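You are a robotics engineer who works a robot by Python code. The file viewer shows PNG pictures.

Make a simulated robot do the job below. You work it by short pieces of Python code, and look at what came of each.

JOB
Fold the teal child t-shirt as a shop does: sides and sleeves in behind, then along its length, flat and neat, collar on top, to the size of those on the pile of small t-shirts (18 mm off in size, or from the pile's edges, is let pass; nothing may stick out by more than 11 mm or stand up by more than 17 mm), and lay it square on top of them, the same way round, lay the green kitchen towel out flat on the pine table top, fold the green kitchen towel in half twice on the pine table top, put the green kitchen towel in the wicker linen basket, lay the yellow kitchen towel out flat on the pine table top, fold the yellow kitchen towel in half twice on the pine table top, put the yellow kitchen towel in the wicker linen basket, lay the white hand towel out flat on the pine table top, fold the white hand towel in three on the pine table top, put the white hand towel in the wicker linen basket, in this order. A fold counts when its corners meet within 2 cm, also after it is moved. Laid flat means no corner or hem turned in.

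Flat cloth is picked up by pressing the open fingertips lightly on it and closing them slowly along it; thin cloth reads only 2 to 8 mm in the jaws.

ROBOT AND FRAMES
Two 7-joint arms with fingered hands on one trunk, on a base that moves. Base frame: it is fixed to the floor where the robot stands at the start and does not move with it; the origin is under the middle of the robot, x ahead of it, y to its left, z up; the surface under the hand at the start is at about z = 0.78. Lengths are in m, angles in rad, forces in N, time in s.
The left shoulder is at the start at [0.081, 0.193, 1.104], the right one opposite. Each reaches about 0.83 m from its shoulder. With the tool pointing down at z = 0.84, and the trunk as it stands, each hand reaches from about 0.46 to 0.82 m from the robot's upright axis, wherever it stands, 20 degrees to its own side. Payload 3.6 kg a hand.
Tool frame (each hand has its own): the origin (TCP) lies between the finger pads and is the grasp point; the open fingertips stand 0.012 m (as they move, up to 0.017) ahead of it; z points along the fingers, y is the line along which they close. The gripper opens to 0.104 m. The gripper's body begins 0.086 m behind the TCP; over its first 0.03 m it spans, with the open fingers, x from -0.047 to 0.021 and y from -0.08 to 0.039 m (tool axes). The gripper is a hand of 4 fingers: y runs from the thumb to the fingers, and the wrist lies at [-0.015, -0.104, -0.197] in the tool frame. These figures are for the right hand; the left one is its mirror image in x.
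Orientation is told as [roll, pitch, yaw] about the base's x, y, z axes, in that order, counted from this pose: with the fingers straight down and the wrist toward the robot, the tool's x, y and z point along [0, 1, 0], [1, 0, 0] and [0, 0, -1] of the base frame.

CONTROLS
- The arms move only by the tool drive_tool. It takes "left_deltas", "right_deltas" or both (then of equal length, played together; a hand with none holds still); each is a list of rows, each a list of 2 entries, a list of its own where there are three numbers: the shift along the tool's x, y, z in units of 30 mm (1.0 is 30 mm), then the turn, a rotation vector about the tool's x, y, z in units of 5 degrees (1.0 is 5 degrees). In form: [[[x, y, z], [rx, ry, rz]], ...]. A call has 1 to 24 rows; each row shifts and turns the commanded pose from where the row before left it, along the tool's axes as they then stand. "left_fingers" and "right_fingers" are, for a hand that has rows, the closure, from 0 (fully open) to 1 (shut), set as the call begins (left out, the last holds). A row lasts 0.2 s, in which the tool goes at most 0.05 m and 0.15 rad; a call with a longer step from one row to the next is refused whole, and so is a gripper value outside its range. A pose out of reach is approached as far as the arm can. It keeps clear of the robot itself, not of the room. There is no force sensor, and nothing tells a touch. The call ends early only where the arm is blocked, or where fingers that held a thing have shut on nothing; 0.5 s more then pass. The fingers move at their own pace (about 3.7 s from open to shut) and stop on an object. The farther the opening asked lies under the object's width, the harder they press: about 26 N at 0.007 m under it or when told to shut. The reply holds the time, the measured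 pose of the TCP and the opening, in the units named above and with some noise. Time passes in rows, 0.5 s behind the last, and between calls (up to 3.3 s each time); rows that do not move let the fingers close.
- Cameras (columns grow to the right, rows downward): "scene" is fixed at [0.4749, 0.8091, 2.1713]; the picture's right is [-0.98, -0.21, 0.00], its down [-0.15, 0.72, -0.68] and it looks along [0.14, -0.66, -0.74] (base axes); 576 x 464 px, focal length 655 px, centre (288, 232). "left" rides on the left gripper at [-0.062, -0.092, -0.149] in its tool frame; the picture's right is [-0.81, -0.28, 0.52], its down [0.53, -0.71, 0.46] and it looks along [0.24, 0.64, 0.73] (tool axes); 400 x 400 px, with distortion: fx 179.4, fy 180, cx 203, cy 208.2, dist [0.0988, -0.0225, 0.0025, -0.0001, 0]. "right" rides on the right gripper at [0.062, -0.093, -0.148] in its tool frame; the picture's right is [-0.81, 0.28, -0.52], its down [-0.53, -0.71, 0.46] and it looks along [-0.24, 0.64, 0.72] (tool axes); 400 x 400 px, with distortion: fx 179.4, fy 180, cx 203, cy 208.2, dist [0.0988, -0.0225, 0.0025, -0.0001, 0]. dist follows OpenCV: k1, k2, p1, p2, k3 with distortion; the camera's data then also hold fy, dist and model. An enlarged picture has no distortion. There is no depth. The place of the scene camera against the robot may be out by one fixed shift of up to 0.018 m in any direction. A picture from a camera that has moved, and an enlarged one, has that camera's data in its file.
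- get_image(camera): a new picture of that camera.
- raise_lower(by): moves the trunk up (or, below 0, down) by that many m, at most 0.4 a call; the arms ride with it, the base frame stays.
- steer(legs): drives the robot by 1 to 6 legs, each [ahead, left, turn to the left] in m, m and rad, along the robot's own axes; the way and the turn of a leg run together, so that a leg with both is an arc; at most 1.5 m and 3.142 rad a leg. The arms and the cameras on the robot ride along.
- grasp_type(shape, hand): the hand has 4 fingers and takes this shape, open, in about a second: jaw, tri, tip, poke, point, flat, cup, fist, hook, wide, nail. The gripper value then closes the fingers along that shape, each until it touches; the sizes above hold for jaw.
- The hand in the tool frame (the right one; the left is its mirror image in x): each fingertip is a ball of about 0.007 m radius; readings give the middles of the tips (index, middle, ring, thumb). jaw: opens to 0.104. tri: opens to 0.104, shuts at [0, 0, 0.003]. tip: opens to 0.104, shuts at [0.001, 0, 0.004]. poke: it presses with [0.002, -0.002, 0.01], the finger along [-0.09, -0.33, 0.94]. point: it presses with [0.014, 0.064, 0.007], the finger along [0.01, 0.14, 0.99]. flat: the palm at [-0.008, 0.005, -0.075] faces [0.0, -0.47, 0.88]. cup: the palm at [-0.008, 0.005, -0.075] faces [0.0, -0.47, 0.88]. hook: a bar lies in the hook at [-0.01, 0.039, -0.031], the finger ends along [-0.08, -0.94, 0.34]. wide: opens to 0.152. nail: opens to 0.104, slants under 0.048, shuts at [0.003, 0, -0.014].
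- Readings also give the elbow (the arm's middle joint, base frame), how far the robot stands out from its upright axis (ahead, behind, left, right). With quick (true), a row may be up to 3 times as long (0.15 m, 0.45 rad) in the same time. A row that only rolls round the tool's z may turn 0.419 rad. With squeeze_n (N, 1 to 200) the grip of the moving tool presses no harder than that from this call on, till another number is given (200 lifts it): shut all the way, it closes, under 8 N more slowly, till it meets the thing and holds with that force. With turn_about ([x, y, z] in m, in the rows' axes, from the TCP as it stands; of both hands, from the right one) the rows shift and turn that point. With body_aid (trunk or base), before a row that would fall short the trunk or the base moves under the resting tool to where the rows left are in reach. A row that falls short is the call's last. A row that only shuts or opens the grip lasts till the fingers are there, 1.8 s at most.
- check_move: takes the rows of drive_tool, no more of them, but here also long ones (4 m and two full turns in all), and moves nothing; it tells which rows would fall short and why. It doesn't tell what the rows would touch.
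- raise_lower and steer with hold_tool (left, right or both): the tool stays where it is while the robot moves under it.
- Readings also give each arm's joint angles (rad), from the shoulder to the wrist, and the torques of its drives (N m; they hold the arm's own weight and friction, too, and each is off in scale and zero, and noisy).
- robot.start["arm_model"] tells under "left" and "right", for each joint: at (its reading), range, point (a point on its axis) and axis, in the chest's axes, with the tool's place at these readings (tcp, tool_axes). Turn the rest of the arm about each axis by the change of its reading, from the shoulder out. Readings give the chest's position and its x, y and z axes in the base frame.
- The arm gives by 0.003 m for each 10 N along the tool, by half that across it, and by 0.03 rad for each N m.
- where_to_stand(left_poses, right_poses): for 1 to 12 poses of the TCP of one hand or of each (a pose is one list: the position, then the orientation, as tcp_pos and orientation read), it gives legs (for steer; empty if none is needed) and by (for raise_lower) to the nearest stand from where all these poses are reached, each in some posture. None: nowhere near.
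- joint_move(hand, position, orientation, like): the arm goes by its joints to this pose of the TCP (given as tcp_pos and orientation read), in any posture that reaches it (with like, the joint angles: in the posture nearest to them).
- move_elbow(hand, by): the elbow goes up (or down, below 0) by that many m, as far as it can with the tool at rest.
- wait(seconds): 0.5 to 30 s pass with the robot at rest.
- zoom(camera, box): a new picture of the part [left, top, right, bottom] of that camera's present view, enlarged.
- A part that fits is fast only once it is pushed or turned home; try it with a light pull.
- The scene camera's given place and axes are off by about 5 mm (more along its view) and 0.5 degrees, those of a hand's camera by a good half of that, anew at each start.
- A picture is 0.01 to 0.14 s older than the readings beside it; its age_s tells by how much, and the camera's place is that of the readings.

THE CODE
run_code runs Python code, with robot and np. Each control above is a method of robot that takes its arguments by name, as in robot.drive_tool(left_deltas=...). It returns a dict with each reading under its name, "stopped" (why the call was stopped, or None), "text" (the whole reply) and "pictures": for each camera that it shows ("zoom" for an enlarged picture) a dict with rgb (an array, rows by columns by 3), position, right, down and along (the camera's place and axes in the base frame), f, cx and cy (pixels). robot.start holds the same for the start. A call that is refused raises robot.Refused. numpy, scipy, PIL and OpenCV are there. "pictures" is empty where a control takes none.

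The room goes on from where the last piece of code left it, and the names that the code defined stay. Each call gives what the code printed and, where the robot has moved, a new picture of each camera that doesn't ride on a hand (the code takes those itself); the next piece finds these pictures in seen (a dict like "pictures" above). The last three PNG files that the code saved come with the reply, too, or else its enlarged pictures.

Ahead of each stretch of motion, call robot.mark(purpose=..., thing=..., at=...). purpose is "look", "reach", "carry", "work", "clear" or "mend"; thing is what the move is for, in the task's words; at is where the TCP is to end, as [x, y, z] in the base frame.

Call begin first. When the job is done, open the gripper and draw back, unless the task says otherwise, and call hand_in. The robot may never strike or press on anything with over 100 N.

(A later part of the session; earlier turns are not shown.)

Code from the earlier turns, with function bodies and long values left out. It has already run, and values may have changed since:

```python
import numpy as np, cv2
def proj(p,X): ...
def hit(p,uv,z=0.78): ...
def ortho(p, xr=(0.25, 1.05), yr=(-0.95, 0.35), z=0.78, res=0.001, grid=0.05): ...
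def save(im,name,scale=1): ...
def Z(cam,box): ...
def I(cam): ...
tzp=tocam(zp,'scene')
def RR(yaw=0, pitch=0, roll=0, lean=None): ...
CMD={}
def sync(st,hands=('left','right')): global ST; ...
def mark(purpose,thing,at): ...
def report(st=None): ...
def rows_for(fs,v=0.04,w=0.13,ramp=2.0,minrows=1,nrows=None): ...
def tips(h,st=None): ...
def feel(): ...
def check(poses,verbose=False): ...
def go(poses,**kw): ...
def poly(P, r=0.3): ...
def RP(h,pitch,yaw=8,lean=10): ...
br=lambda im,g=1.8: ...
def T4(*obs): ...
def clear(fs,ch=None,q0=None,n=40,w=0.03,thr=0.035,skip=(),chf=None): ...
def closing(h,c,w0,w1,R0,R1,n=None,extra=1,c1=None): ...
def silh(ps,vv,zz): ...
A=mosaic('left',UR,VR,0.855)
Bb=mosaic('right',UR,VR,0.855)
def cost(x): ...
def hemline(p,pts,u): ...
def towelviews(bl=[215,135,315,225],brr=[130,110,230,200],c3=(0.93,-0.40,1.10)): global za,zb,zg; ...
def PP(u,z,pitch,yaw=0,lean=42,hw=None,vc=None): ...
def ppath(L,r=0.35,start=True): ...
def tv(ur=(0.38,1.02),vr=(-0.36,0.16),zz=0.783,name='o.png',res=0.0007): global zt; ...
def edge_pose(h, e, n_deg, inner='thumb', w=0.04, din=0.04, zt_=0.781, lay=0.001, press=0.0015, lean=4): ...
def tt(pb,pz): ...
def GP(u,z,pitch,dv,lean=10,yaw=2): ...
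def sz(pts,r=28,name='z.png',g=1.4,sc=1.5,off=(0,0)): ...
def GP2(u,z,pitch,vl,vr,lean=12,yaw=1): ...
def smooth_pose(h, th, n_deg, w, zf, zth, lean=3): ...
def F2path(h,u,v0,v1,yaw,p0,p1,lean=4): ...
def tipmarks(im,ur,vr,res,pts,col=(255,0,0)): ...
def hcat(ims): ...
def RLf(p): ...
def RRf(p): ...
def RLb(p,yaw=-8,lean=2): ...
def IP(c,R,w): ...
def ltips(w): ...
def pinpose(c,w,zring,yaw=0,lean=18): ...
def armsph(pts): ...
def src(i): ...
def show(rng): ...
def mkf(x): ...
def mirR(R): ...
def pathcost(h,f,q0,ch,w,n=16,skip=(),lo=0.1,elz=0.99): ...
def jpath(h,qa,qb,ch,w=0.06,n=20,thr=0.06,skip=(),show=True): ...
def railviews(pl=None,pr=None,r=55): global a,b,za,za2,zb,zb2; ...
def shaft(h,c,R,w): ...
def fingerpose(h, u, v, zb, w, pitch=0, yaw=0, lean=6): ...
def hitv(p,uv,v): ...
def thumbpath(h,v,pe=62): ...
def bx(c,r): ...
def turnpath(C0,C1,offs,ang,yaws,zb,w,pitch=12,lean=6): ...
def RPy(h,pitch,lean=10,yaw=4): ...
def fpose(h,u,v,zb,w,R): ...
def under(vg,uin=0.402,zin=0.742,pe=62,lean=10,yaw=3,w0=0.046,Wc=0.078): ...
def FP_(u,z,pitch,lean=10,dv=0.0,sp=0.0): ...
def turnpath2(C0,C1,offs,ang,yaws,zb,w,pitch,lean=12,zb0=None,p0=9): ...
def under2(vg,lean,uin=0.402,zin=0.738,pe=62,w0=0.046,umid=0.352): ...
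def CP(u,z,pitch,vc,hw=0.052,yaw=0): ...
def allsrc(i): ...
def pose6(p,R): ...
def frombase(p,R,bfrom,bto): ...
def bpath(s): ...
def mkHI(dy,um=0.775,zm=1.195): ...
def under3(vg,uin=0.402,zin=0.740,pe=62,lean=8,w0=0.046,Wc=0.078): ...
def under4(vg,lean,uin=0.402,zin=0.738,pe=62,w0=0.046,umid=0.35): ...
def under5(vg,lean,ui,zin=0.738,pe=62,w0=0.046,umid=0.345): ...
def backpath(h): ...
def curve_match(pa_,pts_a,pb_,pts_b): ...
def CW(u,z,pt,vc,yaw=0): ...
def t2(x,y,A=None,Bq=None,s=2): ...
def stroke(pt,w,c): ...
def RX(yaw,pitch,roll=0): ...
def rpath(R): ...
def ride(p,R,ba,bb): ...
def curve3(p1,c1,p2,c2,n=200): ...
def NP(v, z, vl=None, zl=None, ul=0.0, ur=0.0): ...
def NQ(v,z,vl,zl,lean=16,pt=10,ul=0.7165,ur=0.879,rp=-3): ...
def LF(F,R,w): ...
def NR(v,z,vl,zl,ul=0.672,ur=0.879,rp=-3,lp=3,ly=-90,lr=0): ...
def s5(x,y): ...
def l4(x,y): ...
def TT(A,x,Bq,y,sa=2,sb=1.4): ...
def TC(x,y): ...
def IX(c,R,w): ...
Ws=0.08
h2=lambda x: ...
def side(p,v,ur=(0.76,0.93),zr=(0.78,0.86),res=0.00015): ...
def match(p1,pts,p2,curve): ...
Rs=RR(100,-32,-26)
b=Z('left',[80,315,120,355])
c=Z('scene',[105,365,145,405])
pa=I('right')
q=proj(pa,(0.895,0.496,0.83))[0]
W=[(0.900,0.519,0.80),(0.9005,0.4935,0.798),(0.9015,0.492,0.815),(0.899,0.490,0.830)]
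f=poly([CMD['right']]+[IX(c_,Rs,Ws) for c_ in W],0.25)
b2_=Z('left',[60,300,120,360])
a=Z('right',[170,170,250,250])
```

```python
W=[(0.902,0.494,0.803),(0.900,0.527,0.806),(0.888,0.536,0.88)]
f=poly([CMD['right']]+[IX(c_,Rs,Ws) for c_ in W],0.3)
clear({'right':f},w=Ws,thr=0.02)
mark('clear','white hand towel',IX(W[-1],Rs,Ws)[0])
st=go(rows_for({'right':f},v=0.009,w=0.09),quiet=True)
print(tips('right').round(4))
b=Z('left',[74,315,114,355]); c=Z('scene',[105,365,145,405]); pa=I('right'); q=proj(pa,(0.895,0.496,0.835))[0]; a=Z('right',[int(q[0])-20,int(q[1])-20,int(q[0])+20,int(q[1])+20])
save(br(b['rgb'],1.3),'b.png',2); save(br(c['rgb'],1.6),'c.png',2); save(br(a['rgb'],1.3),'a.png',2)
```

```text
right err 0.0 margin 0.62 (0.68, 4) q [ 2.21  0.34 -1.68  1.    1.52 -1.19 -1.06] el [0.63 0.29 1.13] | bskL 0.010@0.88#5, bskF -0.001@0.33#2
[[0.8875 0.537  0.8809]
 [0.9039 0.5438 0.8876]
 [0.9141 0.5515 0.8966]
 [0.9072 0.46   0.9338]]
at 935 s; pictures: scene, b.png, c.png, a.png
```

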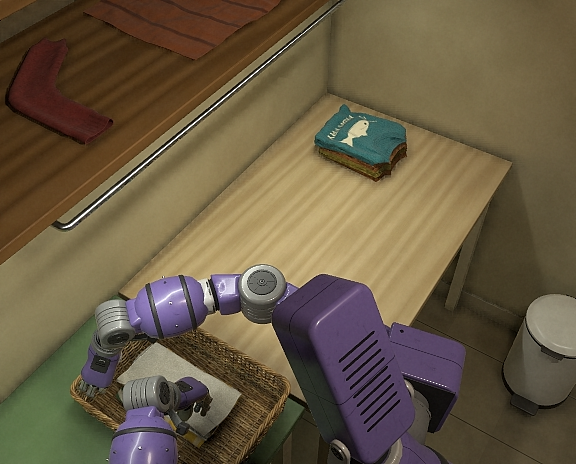

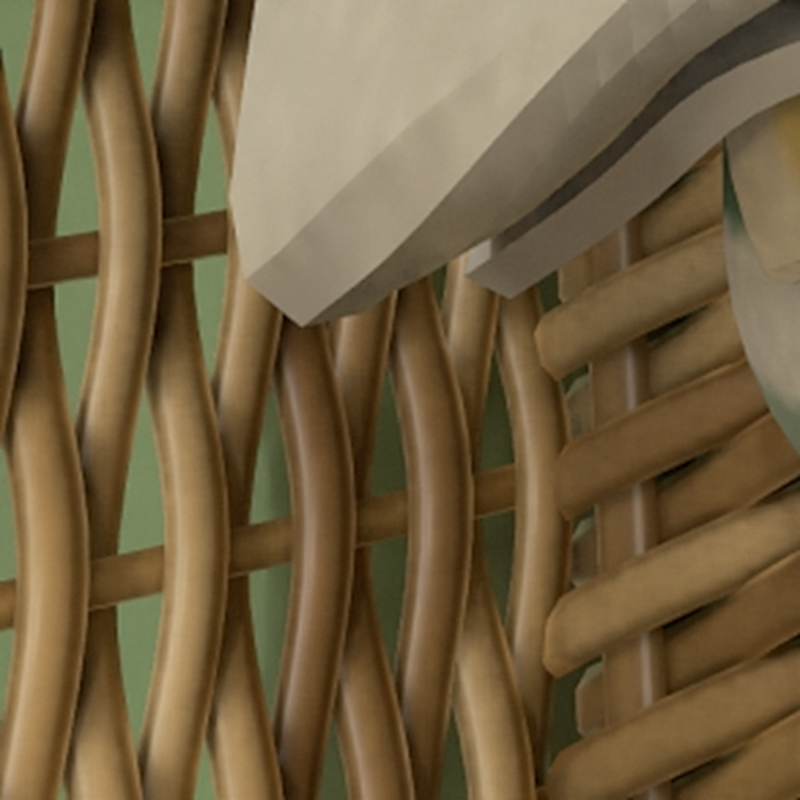

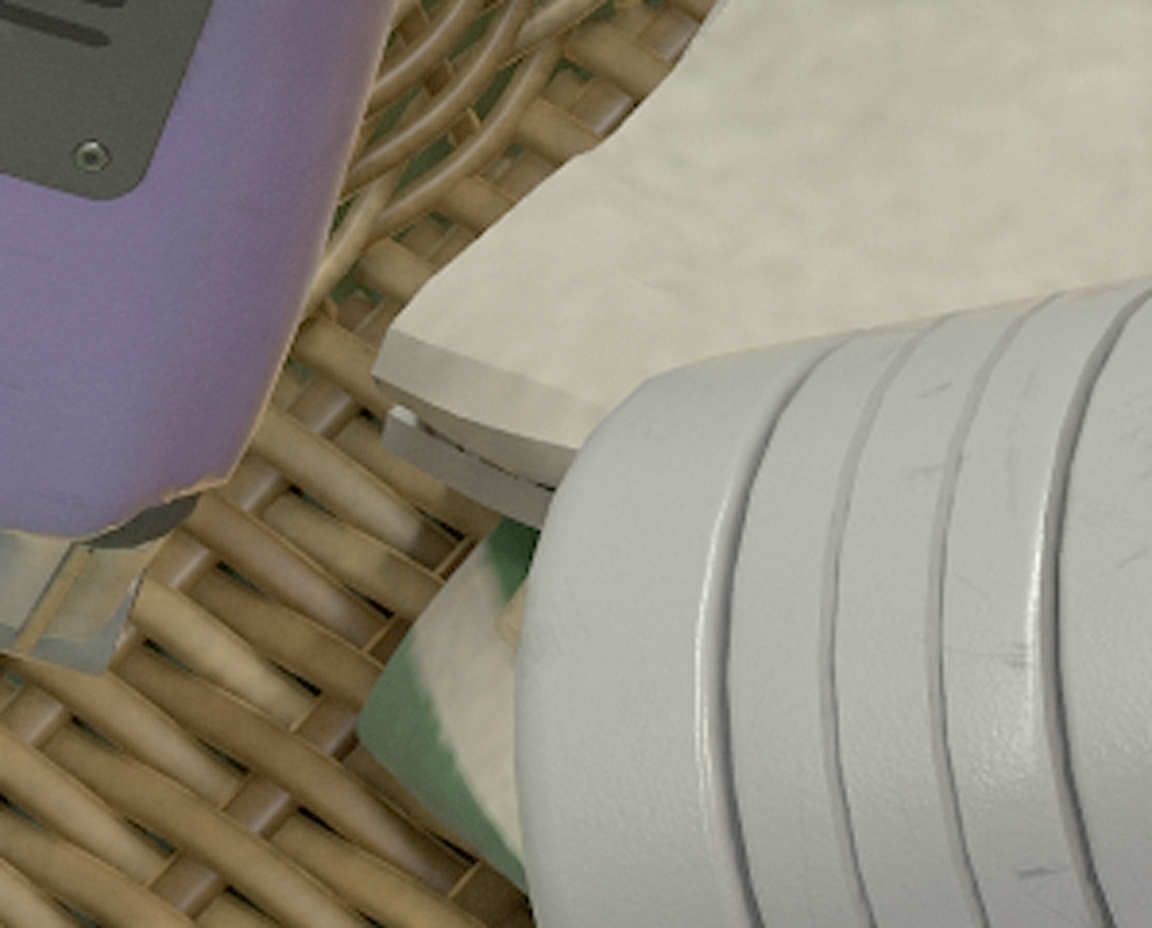

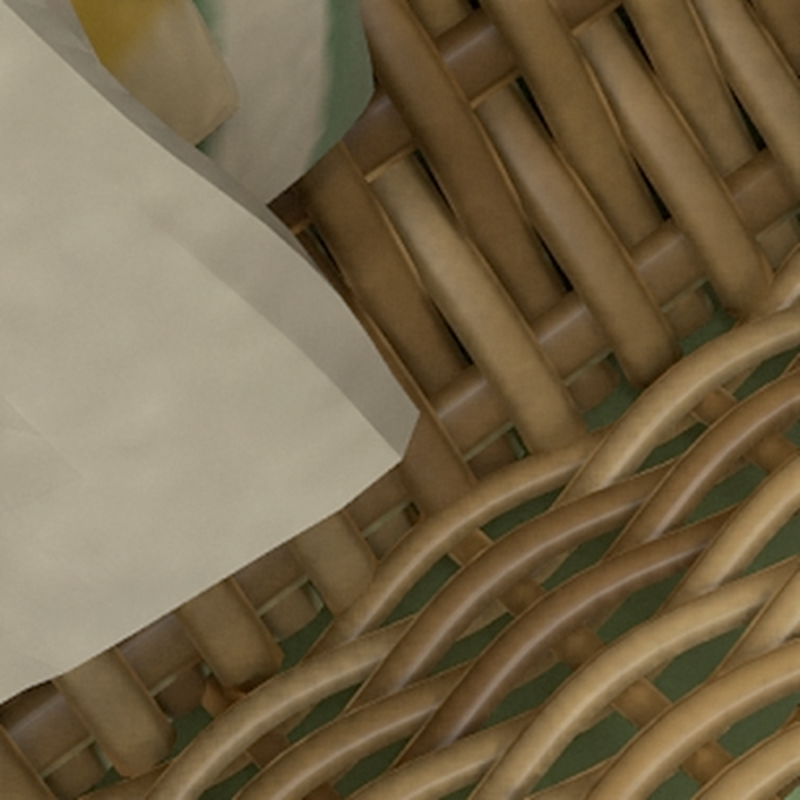

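```python
nose=T4((b,h2((302,327))),(a,h2((419,409)))); print('nose',nose)
o=(proj(c,nose[0])*2)[0]-np.array((372,375)); print(o)
bot=T4((b,h2((488,287))),(c,h2(np.array((386,432))+o))); d=nose[0]-bot[0]; print('bot',bot,d.round(4),np.linalg.norm(d).round(4))
# mid-surface of the fold: 2.4 mm inside the rendered tip
d2=d-np.array([0,0.0024,0]); print(np.linalg.norm(d2).round(4))
```

```text
nose (array([0.8955, 0.4962, 0.8341]), [[-1.3, 2.2], [-2.1, 0.0]])
[49.19184794 10.47516739]
bot (array([0.8999, 0.4943, 0.8161]), [[0.2, 0.7], [0.3, -0.4]]) [-0.0044  0.0019  0.018 ] 0.0186
0.0185
at 935 s; pictures: none, as the robot has not moved
```

```python
report()
fR=poly([CMD['right'],(np.array([0.865,0.44,0.975]),RR(85,-5,-14)),(np.array([0.76,0.25,1.02]),RP('right',15,25,15))],0.45)
for pl,Rl in [((0.67,0.50,1.0),RR(-70,5,0)),((0.66,0.53,1.01),RR(-60,10,0)),((0.66,0.55,1.02),RP('left',15,-10,15))]:
    fL=poly([CMD['left'],(np.array([0.674,0.495,0.95]),RR(-85,-3,0)),(np.array(pl),Rl)],0.45)
    clear({'right':fR,'left':fL},w=0.1,thr=0.05)
    P=rows_for({'right':fR,'left':fL},v=0.03,w=0.12); print(len(P['left']),check(P))
```

```text
l [0.674  0.4892 0.8747] d [0.5 0.5 0.6] ang 0.2 w 0.0378 q [ 1.9   0.25 -1.32  1.48  1.65 -1.31 -0.66] el [0.5  0.78 1.04]
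r [0.8981 0.5016 0.9111] d [-0.2  1.   0.7] ang 0.4 w 0.0796 q [ 2.21  0.33 -1.67  0.99  1.53 -1.19 -1.07] el [0.63 0.29 1.13]
base [0.185 0.448] 14.8 chest [0.248 0.464 1.117] t 934.6
right err 0.0 margin 0.49 (1.0, 4) q [ 2.26  1.58 -1.44  2.02  1.58 -0.91  0.32] el [ 0.42 -0.01  1.11] | bskL 0.019@0.00#4, bskF 0.015@0.00#2
left err 0.0 margin 0.65 (0.0, 2) q [ 2.02  0.42 -1.16  1.72  1.67 -1.23 -0.22] el [0.47 0.83 1.08] | bskL 0.032@0.10#3
  arms apart 0.041@0.00 #13 #14
17 True
right err 0.0 margin 0.49 (1.0, 4) q [ 2.26  1.58 -1.44  2.02  1.58 -0.91  0.32] el [ 0.42 -0.01  1.11] | bskL 0.019@0.00#4, bskF 0.015@0.00#2
left err 0.0 margin 0.62 (1.0, 4) q [ 1.98  0.58 -1.12  1.9   1.58 -1.14 -0.02] el [0.44 0.87 1.08] | bskL 0.032@0.10#3
  arms apart 0.041@0.00 #13 #14
17 True
right err 0.0 margin 0.49 (1.0, 4) q [ 2.26  1.58 -1.44  2.02  1.58 -0.91  0.32] el [ 0.42 -0.01  1.11] | bskL 0.019@0.00#4, bskF 0.015@0.00#2
left err 0.0 margin 0.21 (1.0, 4) q [ 1.98  0.56 -1.17  2.3   0.77 -1.59  1.55] el [0.45 0.86 1.08] | bskL 0.032@0.10#3
  arms apart 0.041@0.00 #13 #14
20 True
at 935 s; pictures: scene
```

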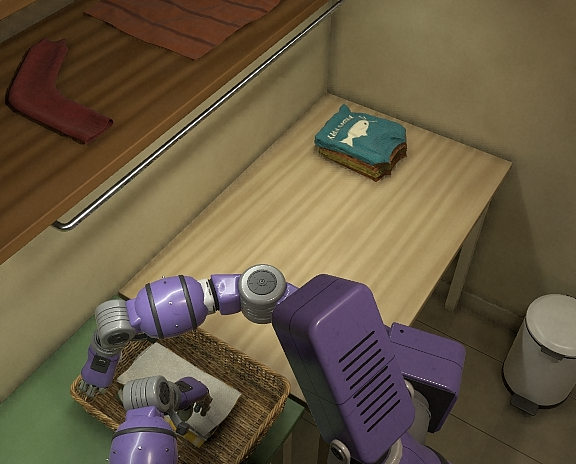

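```python
fL=poly([CMD['left'],(np.array([0.674,0.493,0.95]),RR(-85,-3,0)),(np.array([0.66,0.53,1.01]),RR(-60,10,0))],0.45)
P=rows_for({'right':fR,'left':fL},v=0.03,w=0.12)
mark('clear','white hand towel',(0.76,0.25,1.02))
st=go(P,lw=0.104,rw=0.104); feel()
zb=Z('scene',[100,310,290,464]); save(br(zb['rgb'],1.2),'c.png',2)
l1=I('left'); r1=I('right'); save(br(l1['rgb'],1.3),'a.png',2); save(br(r1['rgb'],1.3),'b.png',2)
```

```text
l [0.6611 0.5308 1.0107] d [1.1 0.8 0.7] ang 0.2 w 0.1026 q [ 1.97  0.58 -1.11  1.89  1.57 -1.15 -0.02] el [0.44 0.87 1.08]
r [0.7606 0.2514 1.0206] d [0.6 1.4 0.6] ang 0.3 w 0.0955 q [ 2.25  1.58 -1.43  2.02  1.58 -0.92  0.32] el [ 0.42 -0.01  1.12]
base [0.185 0.448] 14.8 chest [0.248 0.464 1.118] t 938.5
l tips [[-6.0, 57.4, 3.4], [10.6, 58.3, 3.2], [27.4, 58.8, -0.4], [-0.1, -59.6, 1.5]] tq [14.82, 0.12, 6.39, 0.45, 0.38, 0.73, 0.04] tipz [1.0103 1.0107 1.0144 0.9919]
r tips [[6.3, 56.3, 2.8], [-11.0, 59.2, 4.3], [-26.5, 59.7, -0.1], [-0.7, -58.8, 1.3]] tq [5.69, -1.76, 5.42, 0.05, 0.06, 0.76, 0.07] tipz [1.0249 1.0216 1.0236 0.9986]
at 941 s; pictures: scene, c.png, a.png, b.png
```

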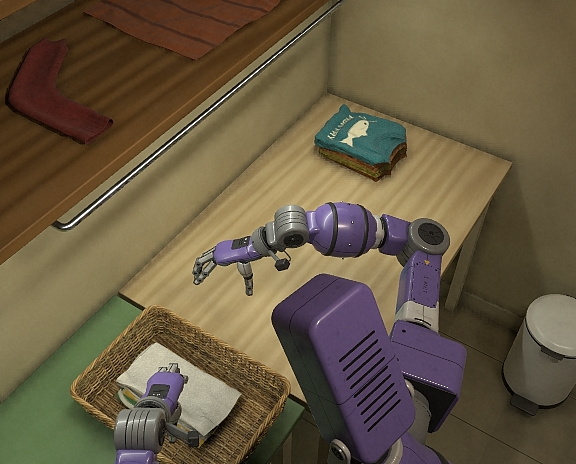

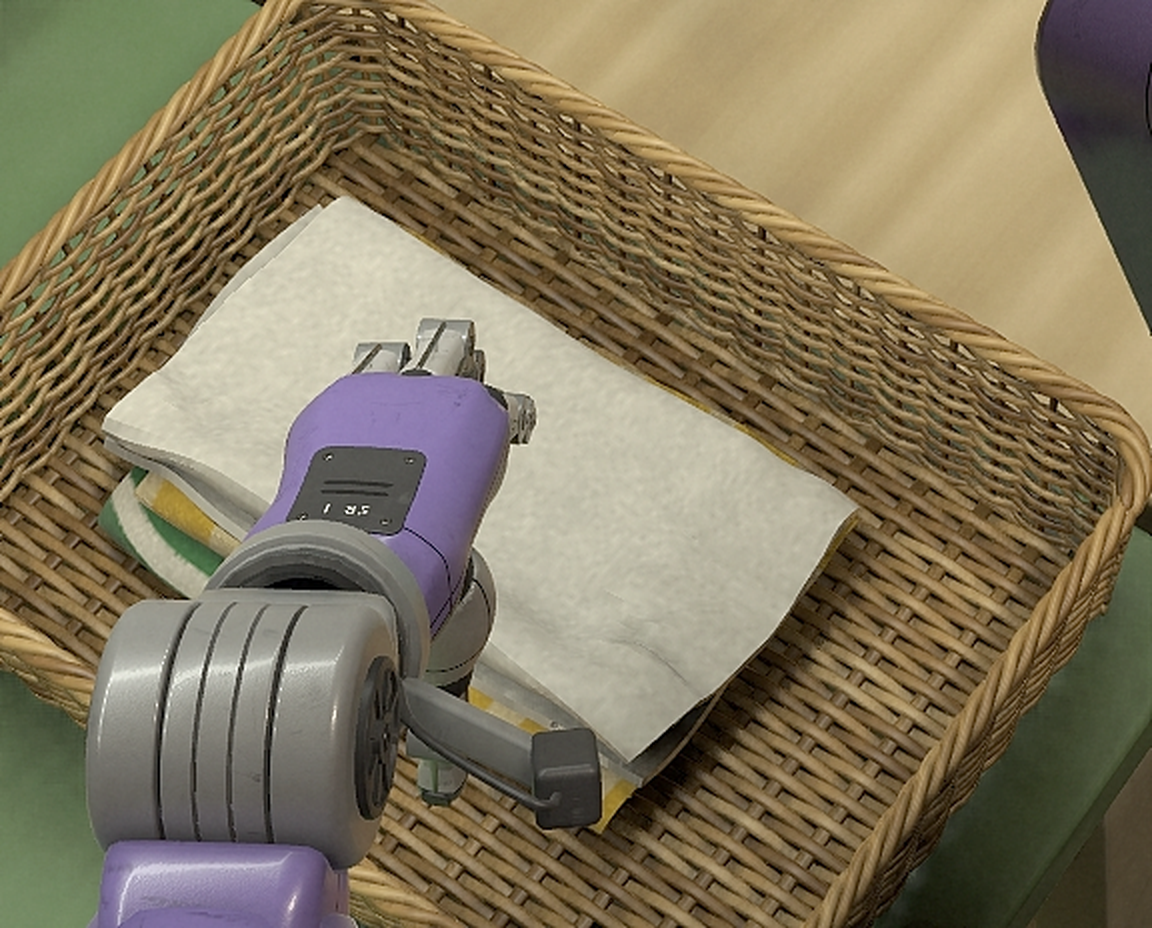

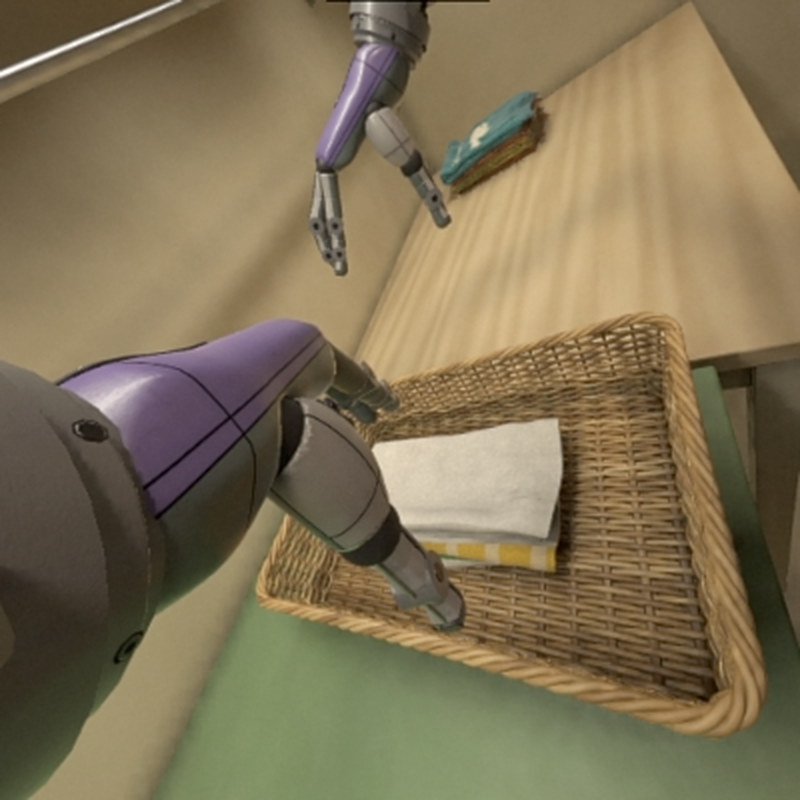

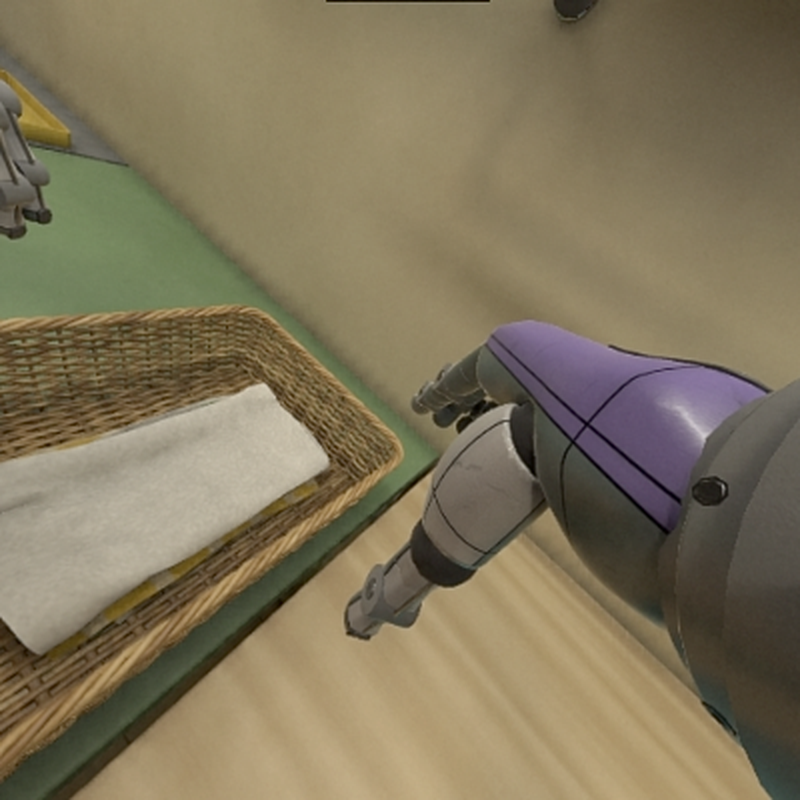

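```python
hd=np.radians(14.8); u1,v1=0.185-0.27*np.cos(hd),0.448-0.27*np.sin(hd)
mark('clear','wicker linen basket',(0.76-0.27*np.cos(hd),0.25-0.27*np.sin(hd),1.02))
st=robot.steer(legs=[[-0.27,0,0]]); ST=st; print(st.get('stopped')); report(st); sync(st)
zb=Z('scene',[100,310,290,464]); save(br(zb['rgb'],1.2),'c.png',2)
l1=I('left'); r1=I('right'); save(br(l1['rgb'],1.3),'a.png',2); save(br(r1['rgb'],1.3),'b.png',2)
```

```text
None
l [0.4007 0.4629 1.011 ] d [-259.3  -67.1    1. ] ang 0.2 w 0.1026 q [ 1.97  0.58 -1.11  1.9   1.57 -1.15 -0.02] el [0.18 0.8  1.08]
r [0.5015 0.183  1.0206] d [-258.5  -67.     0.6] ang 0.3 w 0.0955 q [ 2.24  1.58 -1.43  2.02  1.58 -0.91  0.32] el [ 0.16 -0.08  1.12]
base [-0.072  0.382] 14.8 chest [-0.012  0.395  1.118] t 943.3
at 945 s; pictures: scene, c.png, a.png, b.png
```

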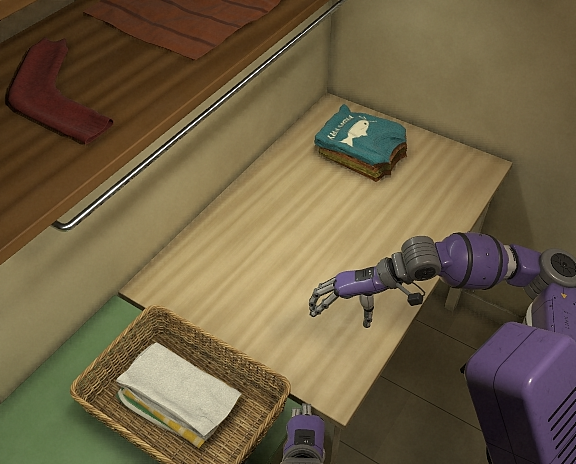

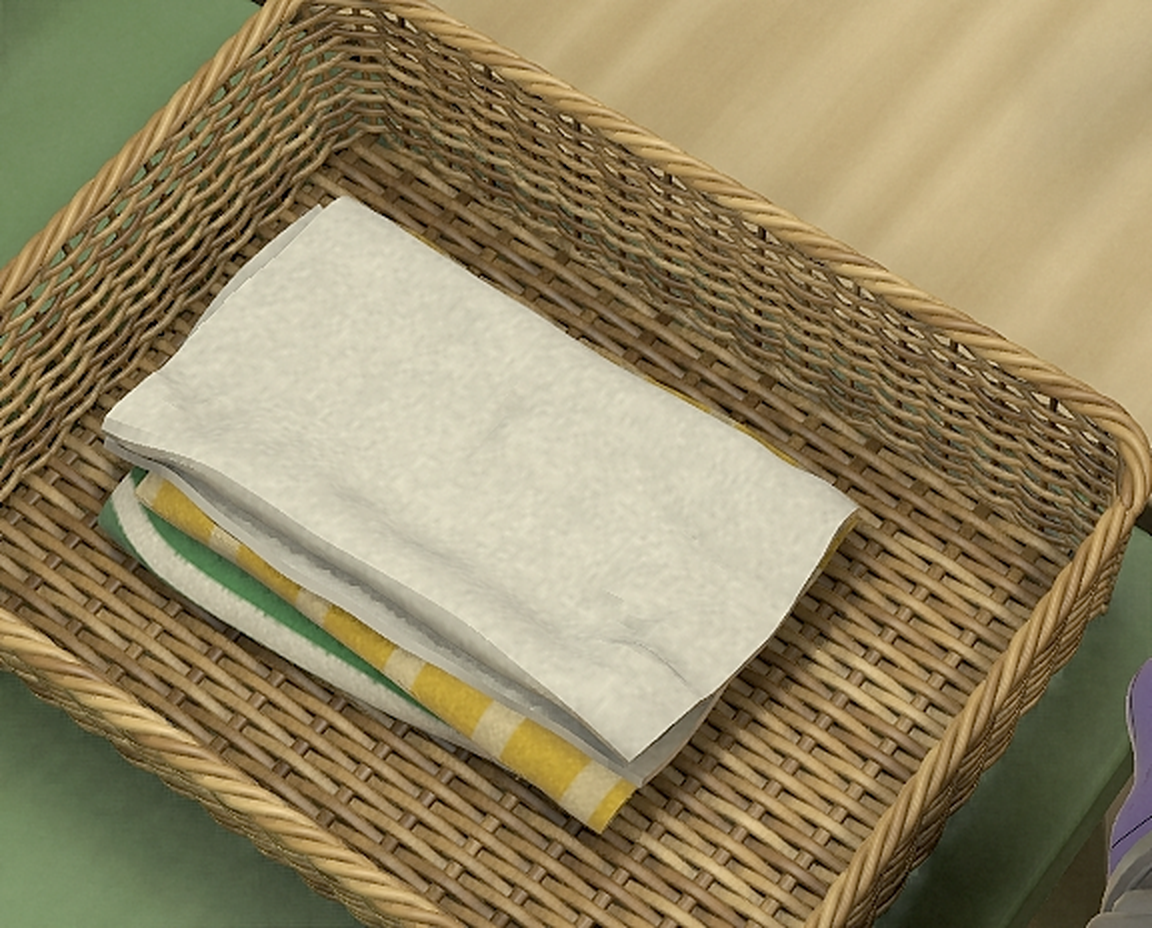

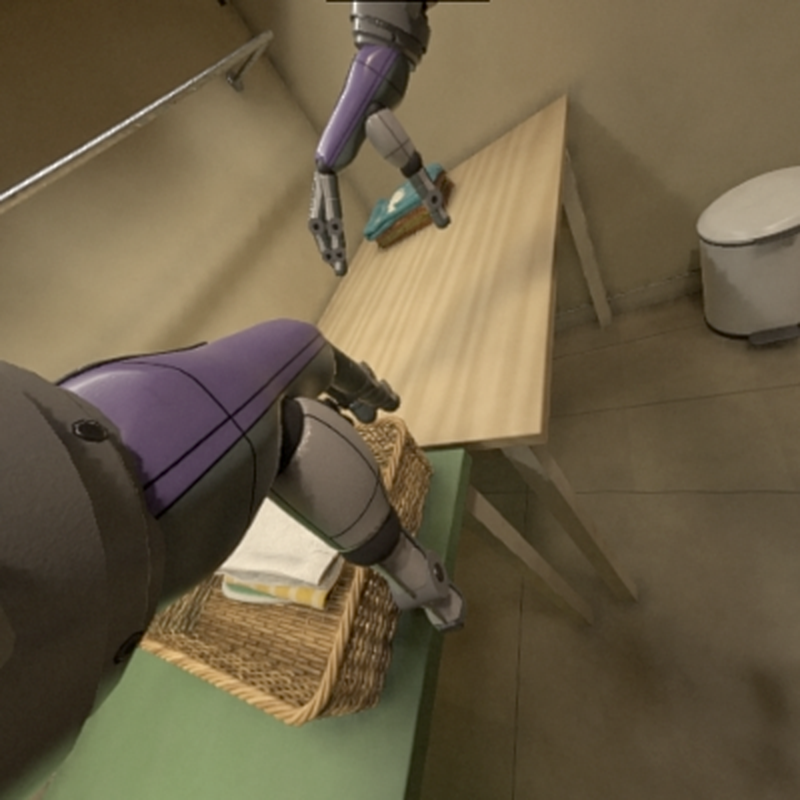

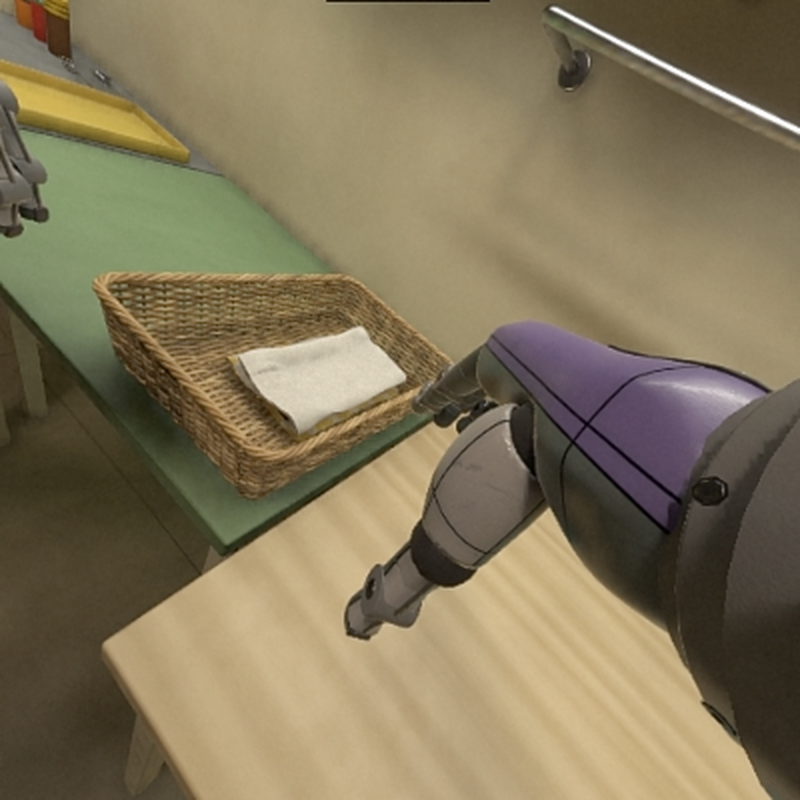

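```python
r2=Z('right',[110,170,165,225]); r3=Z('right',[128,195,158,225]); c2=Z('scene',[105,365,145,405]); s2=Z('scene',[300,90,420,195])
save(br(np.hstack([r2['rgb'],r3['rgb']]),1.8),'a.png',2); save(br(c2['rgb'],1.6),'b.png',2); save(br(s2['rgb'],1.3),'c.png',2)
```

```text
at 949 s; pictures: a.png, b.png, c.png
```

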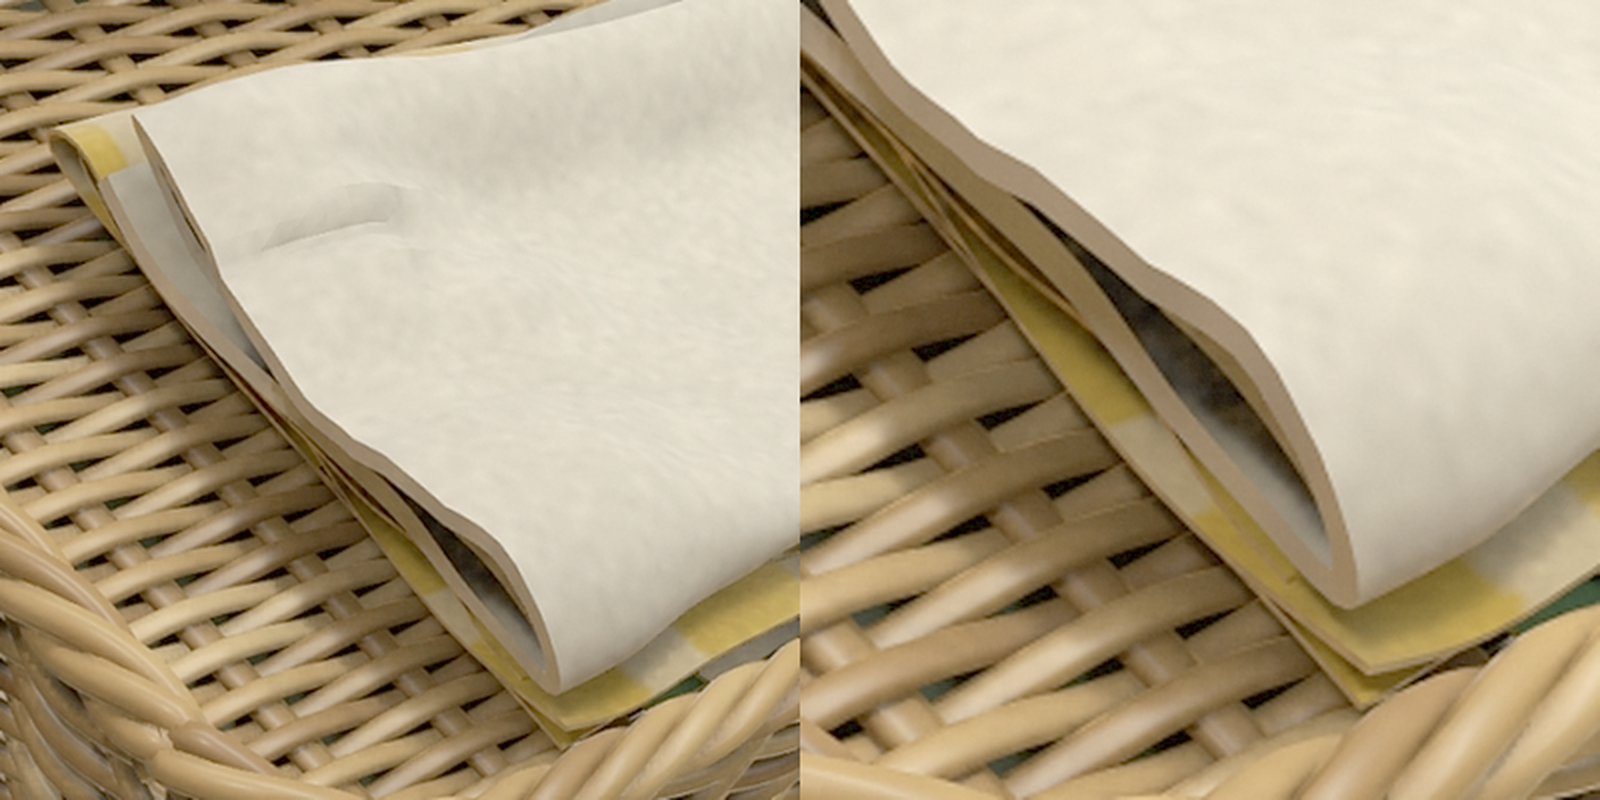

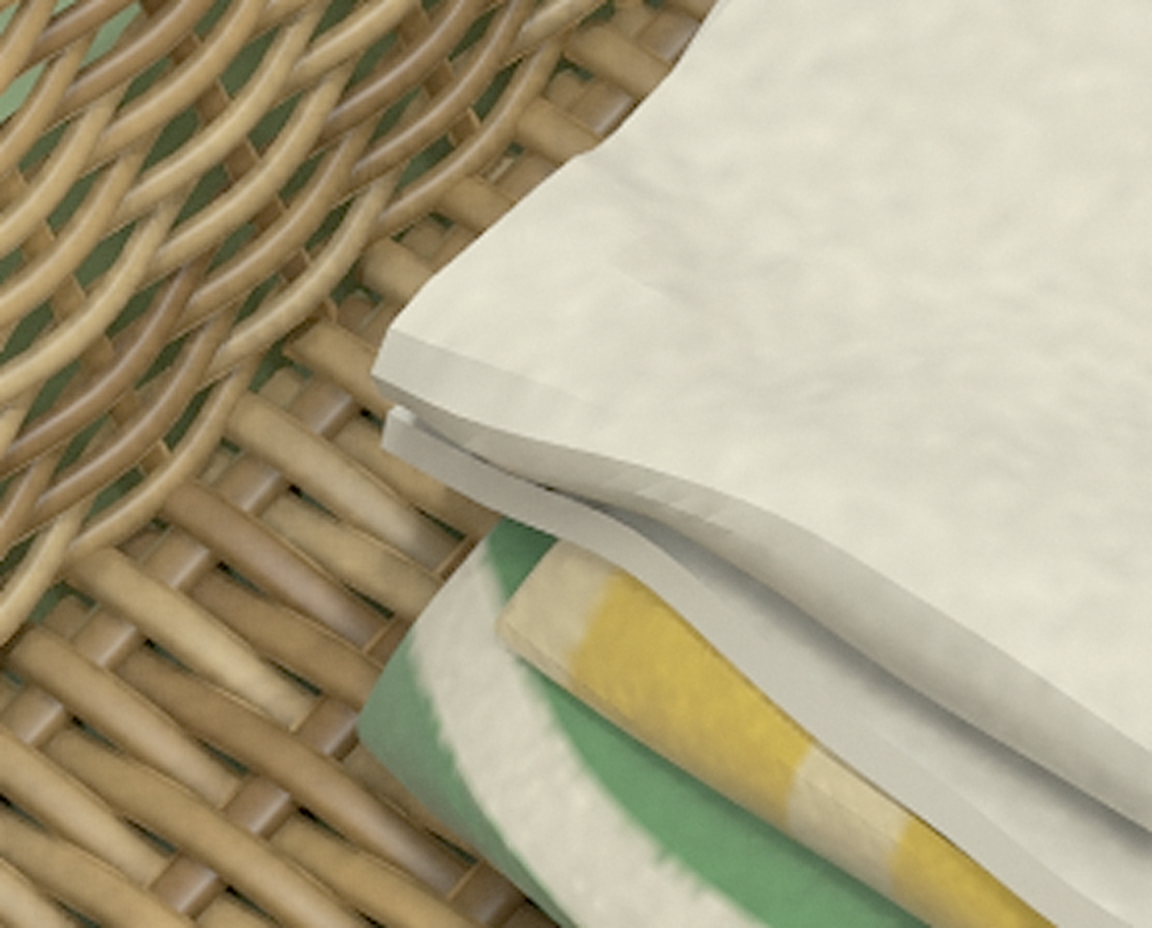

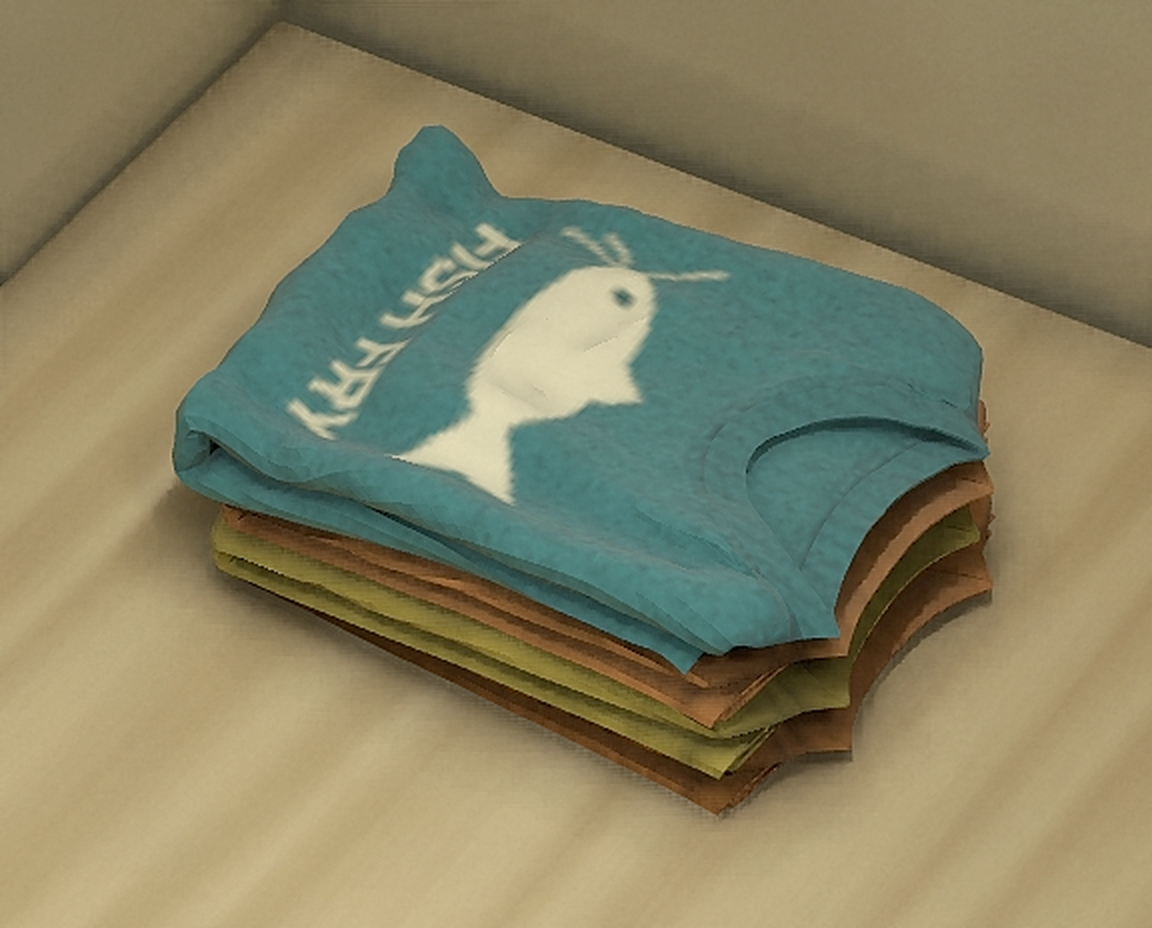

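```python
r4=Z('right',[138,203,152,219])
im=r4['rgb'].astype(float); save(np.clip(255*(im/160.)**(1/2.4),0,255).astype(np.uint8),'a.png',2.2)
l4=Z('left',[175,75,235,135]); save(br(l4['rgb'],1.5),'b.png',2.4)
print(r4['position'],r4['f'],l4['position'],l4['f'])
o=ortho(s2,(0.66,1.02),(-0.74,-0.42),0.855,0.0004); save(br(o,1.3),'c.png',1)
```

```text
[0.37060122 0.16712357 1.15271833] 2982.1 [0.2869442  0.53392154 1.14149274] 1214.8
at 952 s; pictures: a.png, b.png, c.png
```

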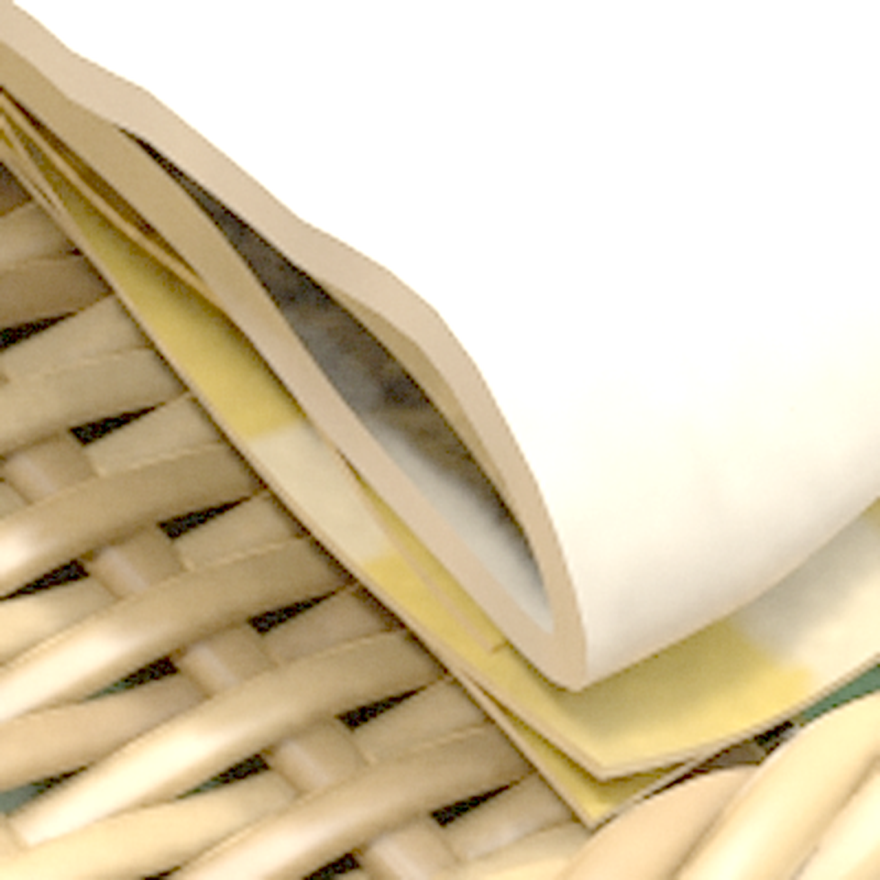

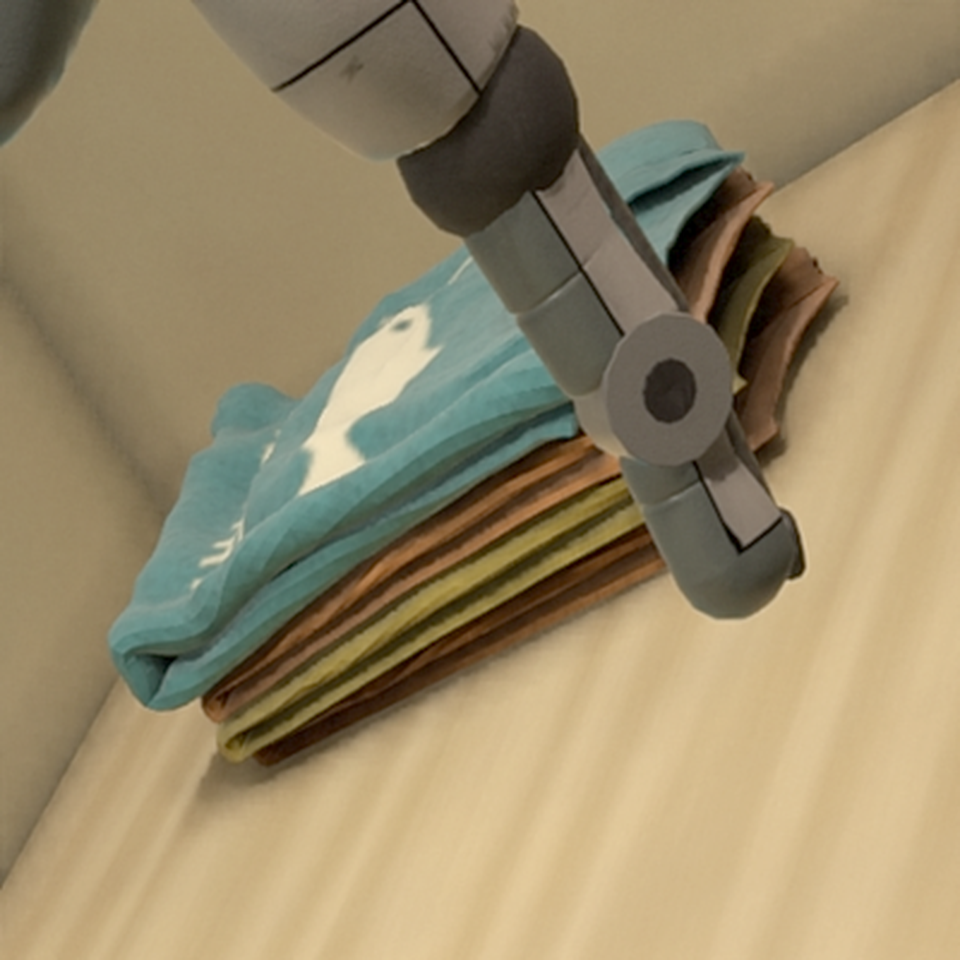

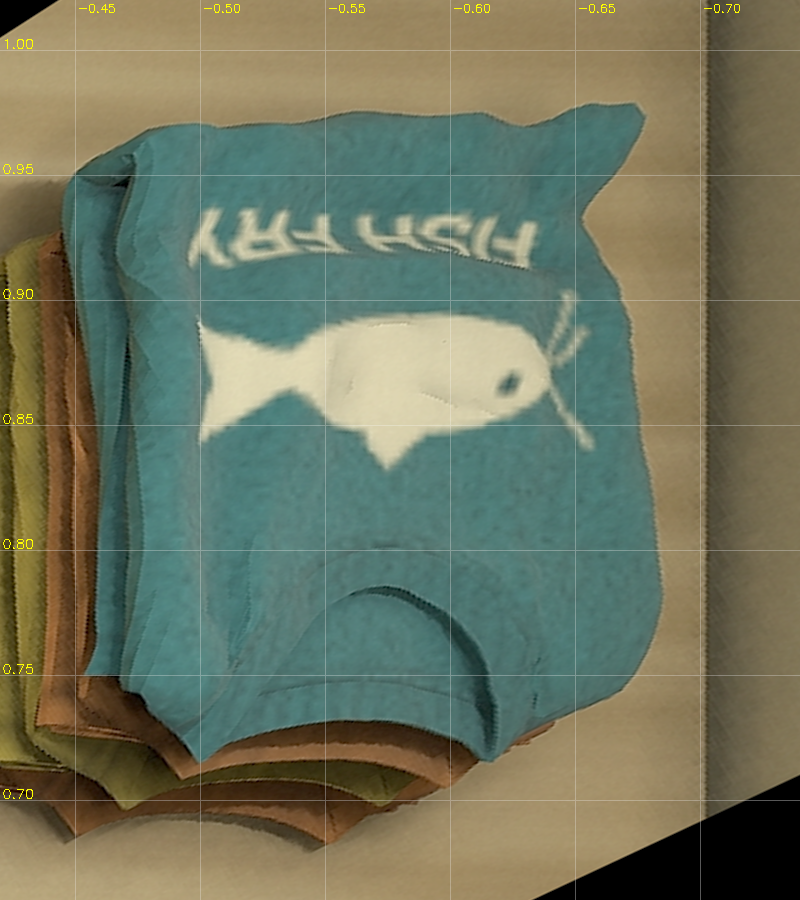

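```python
L=lambda x:tuple(np.array(x)/2.4); S=lambda x:tuple(np.array(x)/2)
for n,x,y in [('teal far-left low',(152,708),(177,468)),('teal far-left top',(110,635),(182,402)),('brown far-left',(205,708),(225,515)),('olive far-left',(222,748),(213,550)),('ear',(243,385),(432,127)),('teal collar R',(743,157),(990,455)),('brown collar R',(772,185),(992,485)),('bottom collar R',(836,283),(992,590)),('teal near-left low',(574,436),(686,672)),('fish eye',(402,326),(622,297)),('valley R',(298,400),(503,198)),('tail',(298,494),(390,458))]:
    print(n,T4((l4,L(x)),(s2,S(y))))
# white near-right inner hem
for n,x in [('fold tip',(568,660)),('inner last seen',(505,505))]:
    print(n,hit(r4,tuple(np.array(x)/2.2),0.805),hit(r4,tuple(np.array(x)/2.2),0.812))
```

```text
teal far-left low (array([ 0.9712, -0.4871,  0.8223]), [[-0.4, 0.5], [0.8, -0.1]])
teal far-left top (array([ 0.9699, -0.4888,  0.8522]), [[-1.4, 1.5], [2.5, -0.3]])
brown far-left (array([ 0.9483, -0.4827,  0.8139]), [[-0.2, 0.3], [0.4, -0.0]])
olive far-left (array([ 0.9505, -0.4794,  0.7988]), [[-0.3, 0.4], [0.6, -0.1]])
ear (array([ 0.973 , -0.6781,  0.8546]), [[-3.0, 3.0], [5.4, -0.1]])
teal collar R (array([ 0.7234, -0.6364,  0.8373]), [[0.9, -0.7], [-1.3, -0.2]])
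brown collar R (array([ 0.7203, -0.6382,  0.8235]), [[-0.1, 0.0], [0.1, 0.0]])
bottom collar R (array([ 0.7108, -0.6279,  0.786 ]), [[0.9, -0.7], [-1.2, -0.2]])
teal near-left low (array([ 0.7609, -0.4793,  0.8319]), [[-0.0, 0.0], [0.0, 0.0]])
fish eye (array([ 0.867 , -0.6243,  0.8546]), [[-0.1, 0.1], [0.2, 0.0]])
valley R (array([ 0.9412, -0.665 ,  0.8429]), [[1.6, -1.6], [-2.9, 0.1]])
tail (array([ 0.8852, -0.5037,  0.8543]), [[-7.0, 6.8], [11.7, -0.2]])
fold tip [[0.64792195 0.35872156 0.805     ]] [[0.64233915 0.35486446 0.812     ]]
inner last seen [[0.65341122 0.3723747  0.805     ]] [[0.64771791 0.36824274 0.812     ]]
at 952 s; pictures: none, as the robot has not moved
```

```python
o1=ortho(tzp,(0.68,1.0),(-0.72,-0.44),0.818,0.0004,grid=0.02); o2=ortho(s2,(0.68,1.0),(-0.72,-0.44),0.843,0.0004,grid=0.02)
save(br(np.hstack([o1,o2]),1.4),'a.png',1.1)
for vv in (-0.51,-0.53,-0.55,-0.57,-0.59,-0.61,-0.63):
    try: print(vv,[round(silh(X,vv,0.84),4) for X in (A,Bb)])
    except Exception as e: print(e); break
```

```text
-0.51 [np.float64(0.9828), np.float64(0.9814)]
-0.53 [np.float64(0.985), np.float64(0.9842)]
-0.55 [np.float64(0.9836), np.float64(0.9834)]
-0.57 [np.float64(0.9876), np.float64(0.9878)]
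-0.59 [np.float64(0.9886), np.float64(0.9878)]
-0.61 [np.float64(0.9906), np.float64(0.9902)]
-0.63 [np.float64(0.9862), np.float64(0.984)]
at 952 s; pictures: a.png
```

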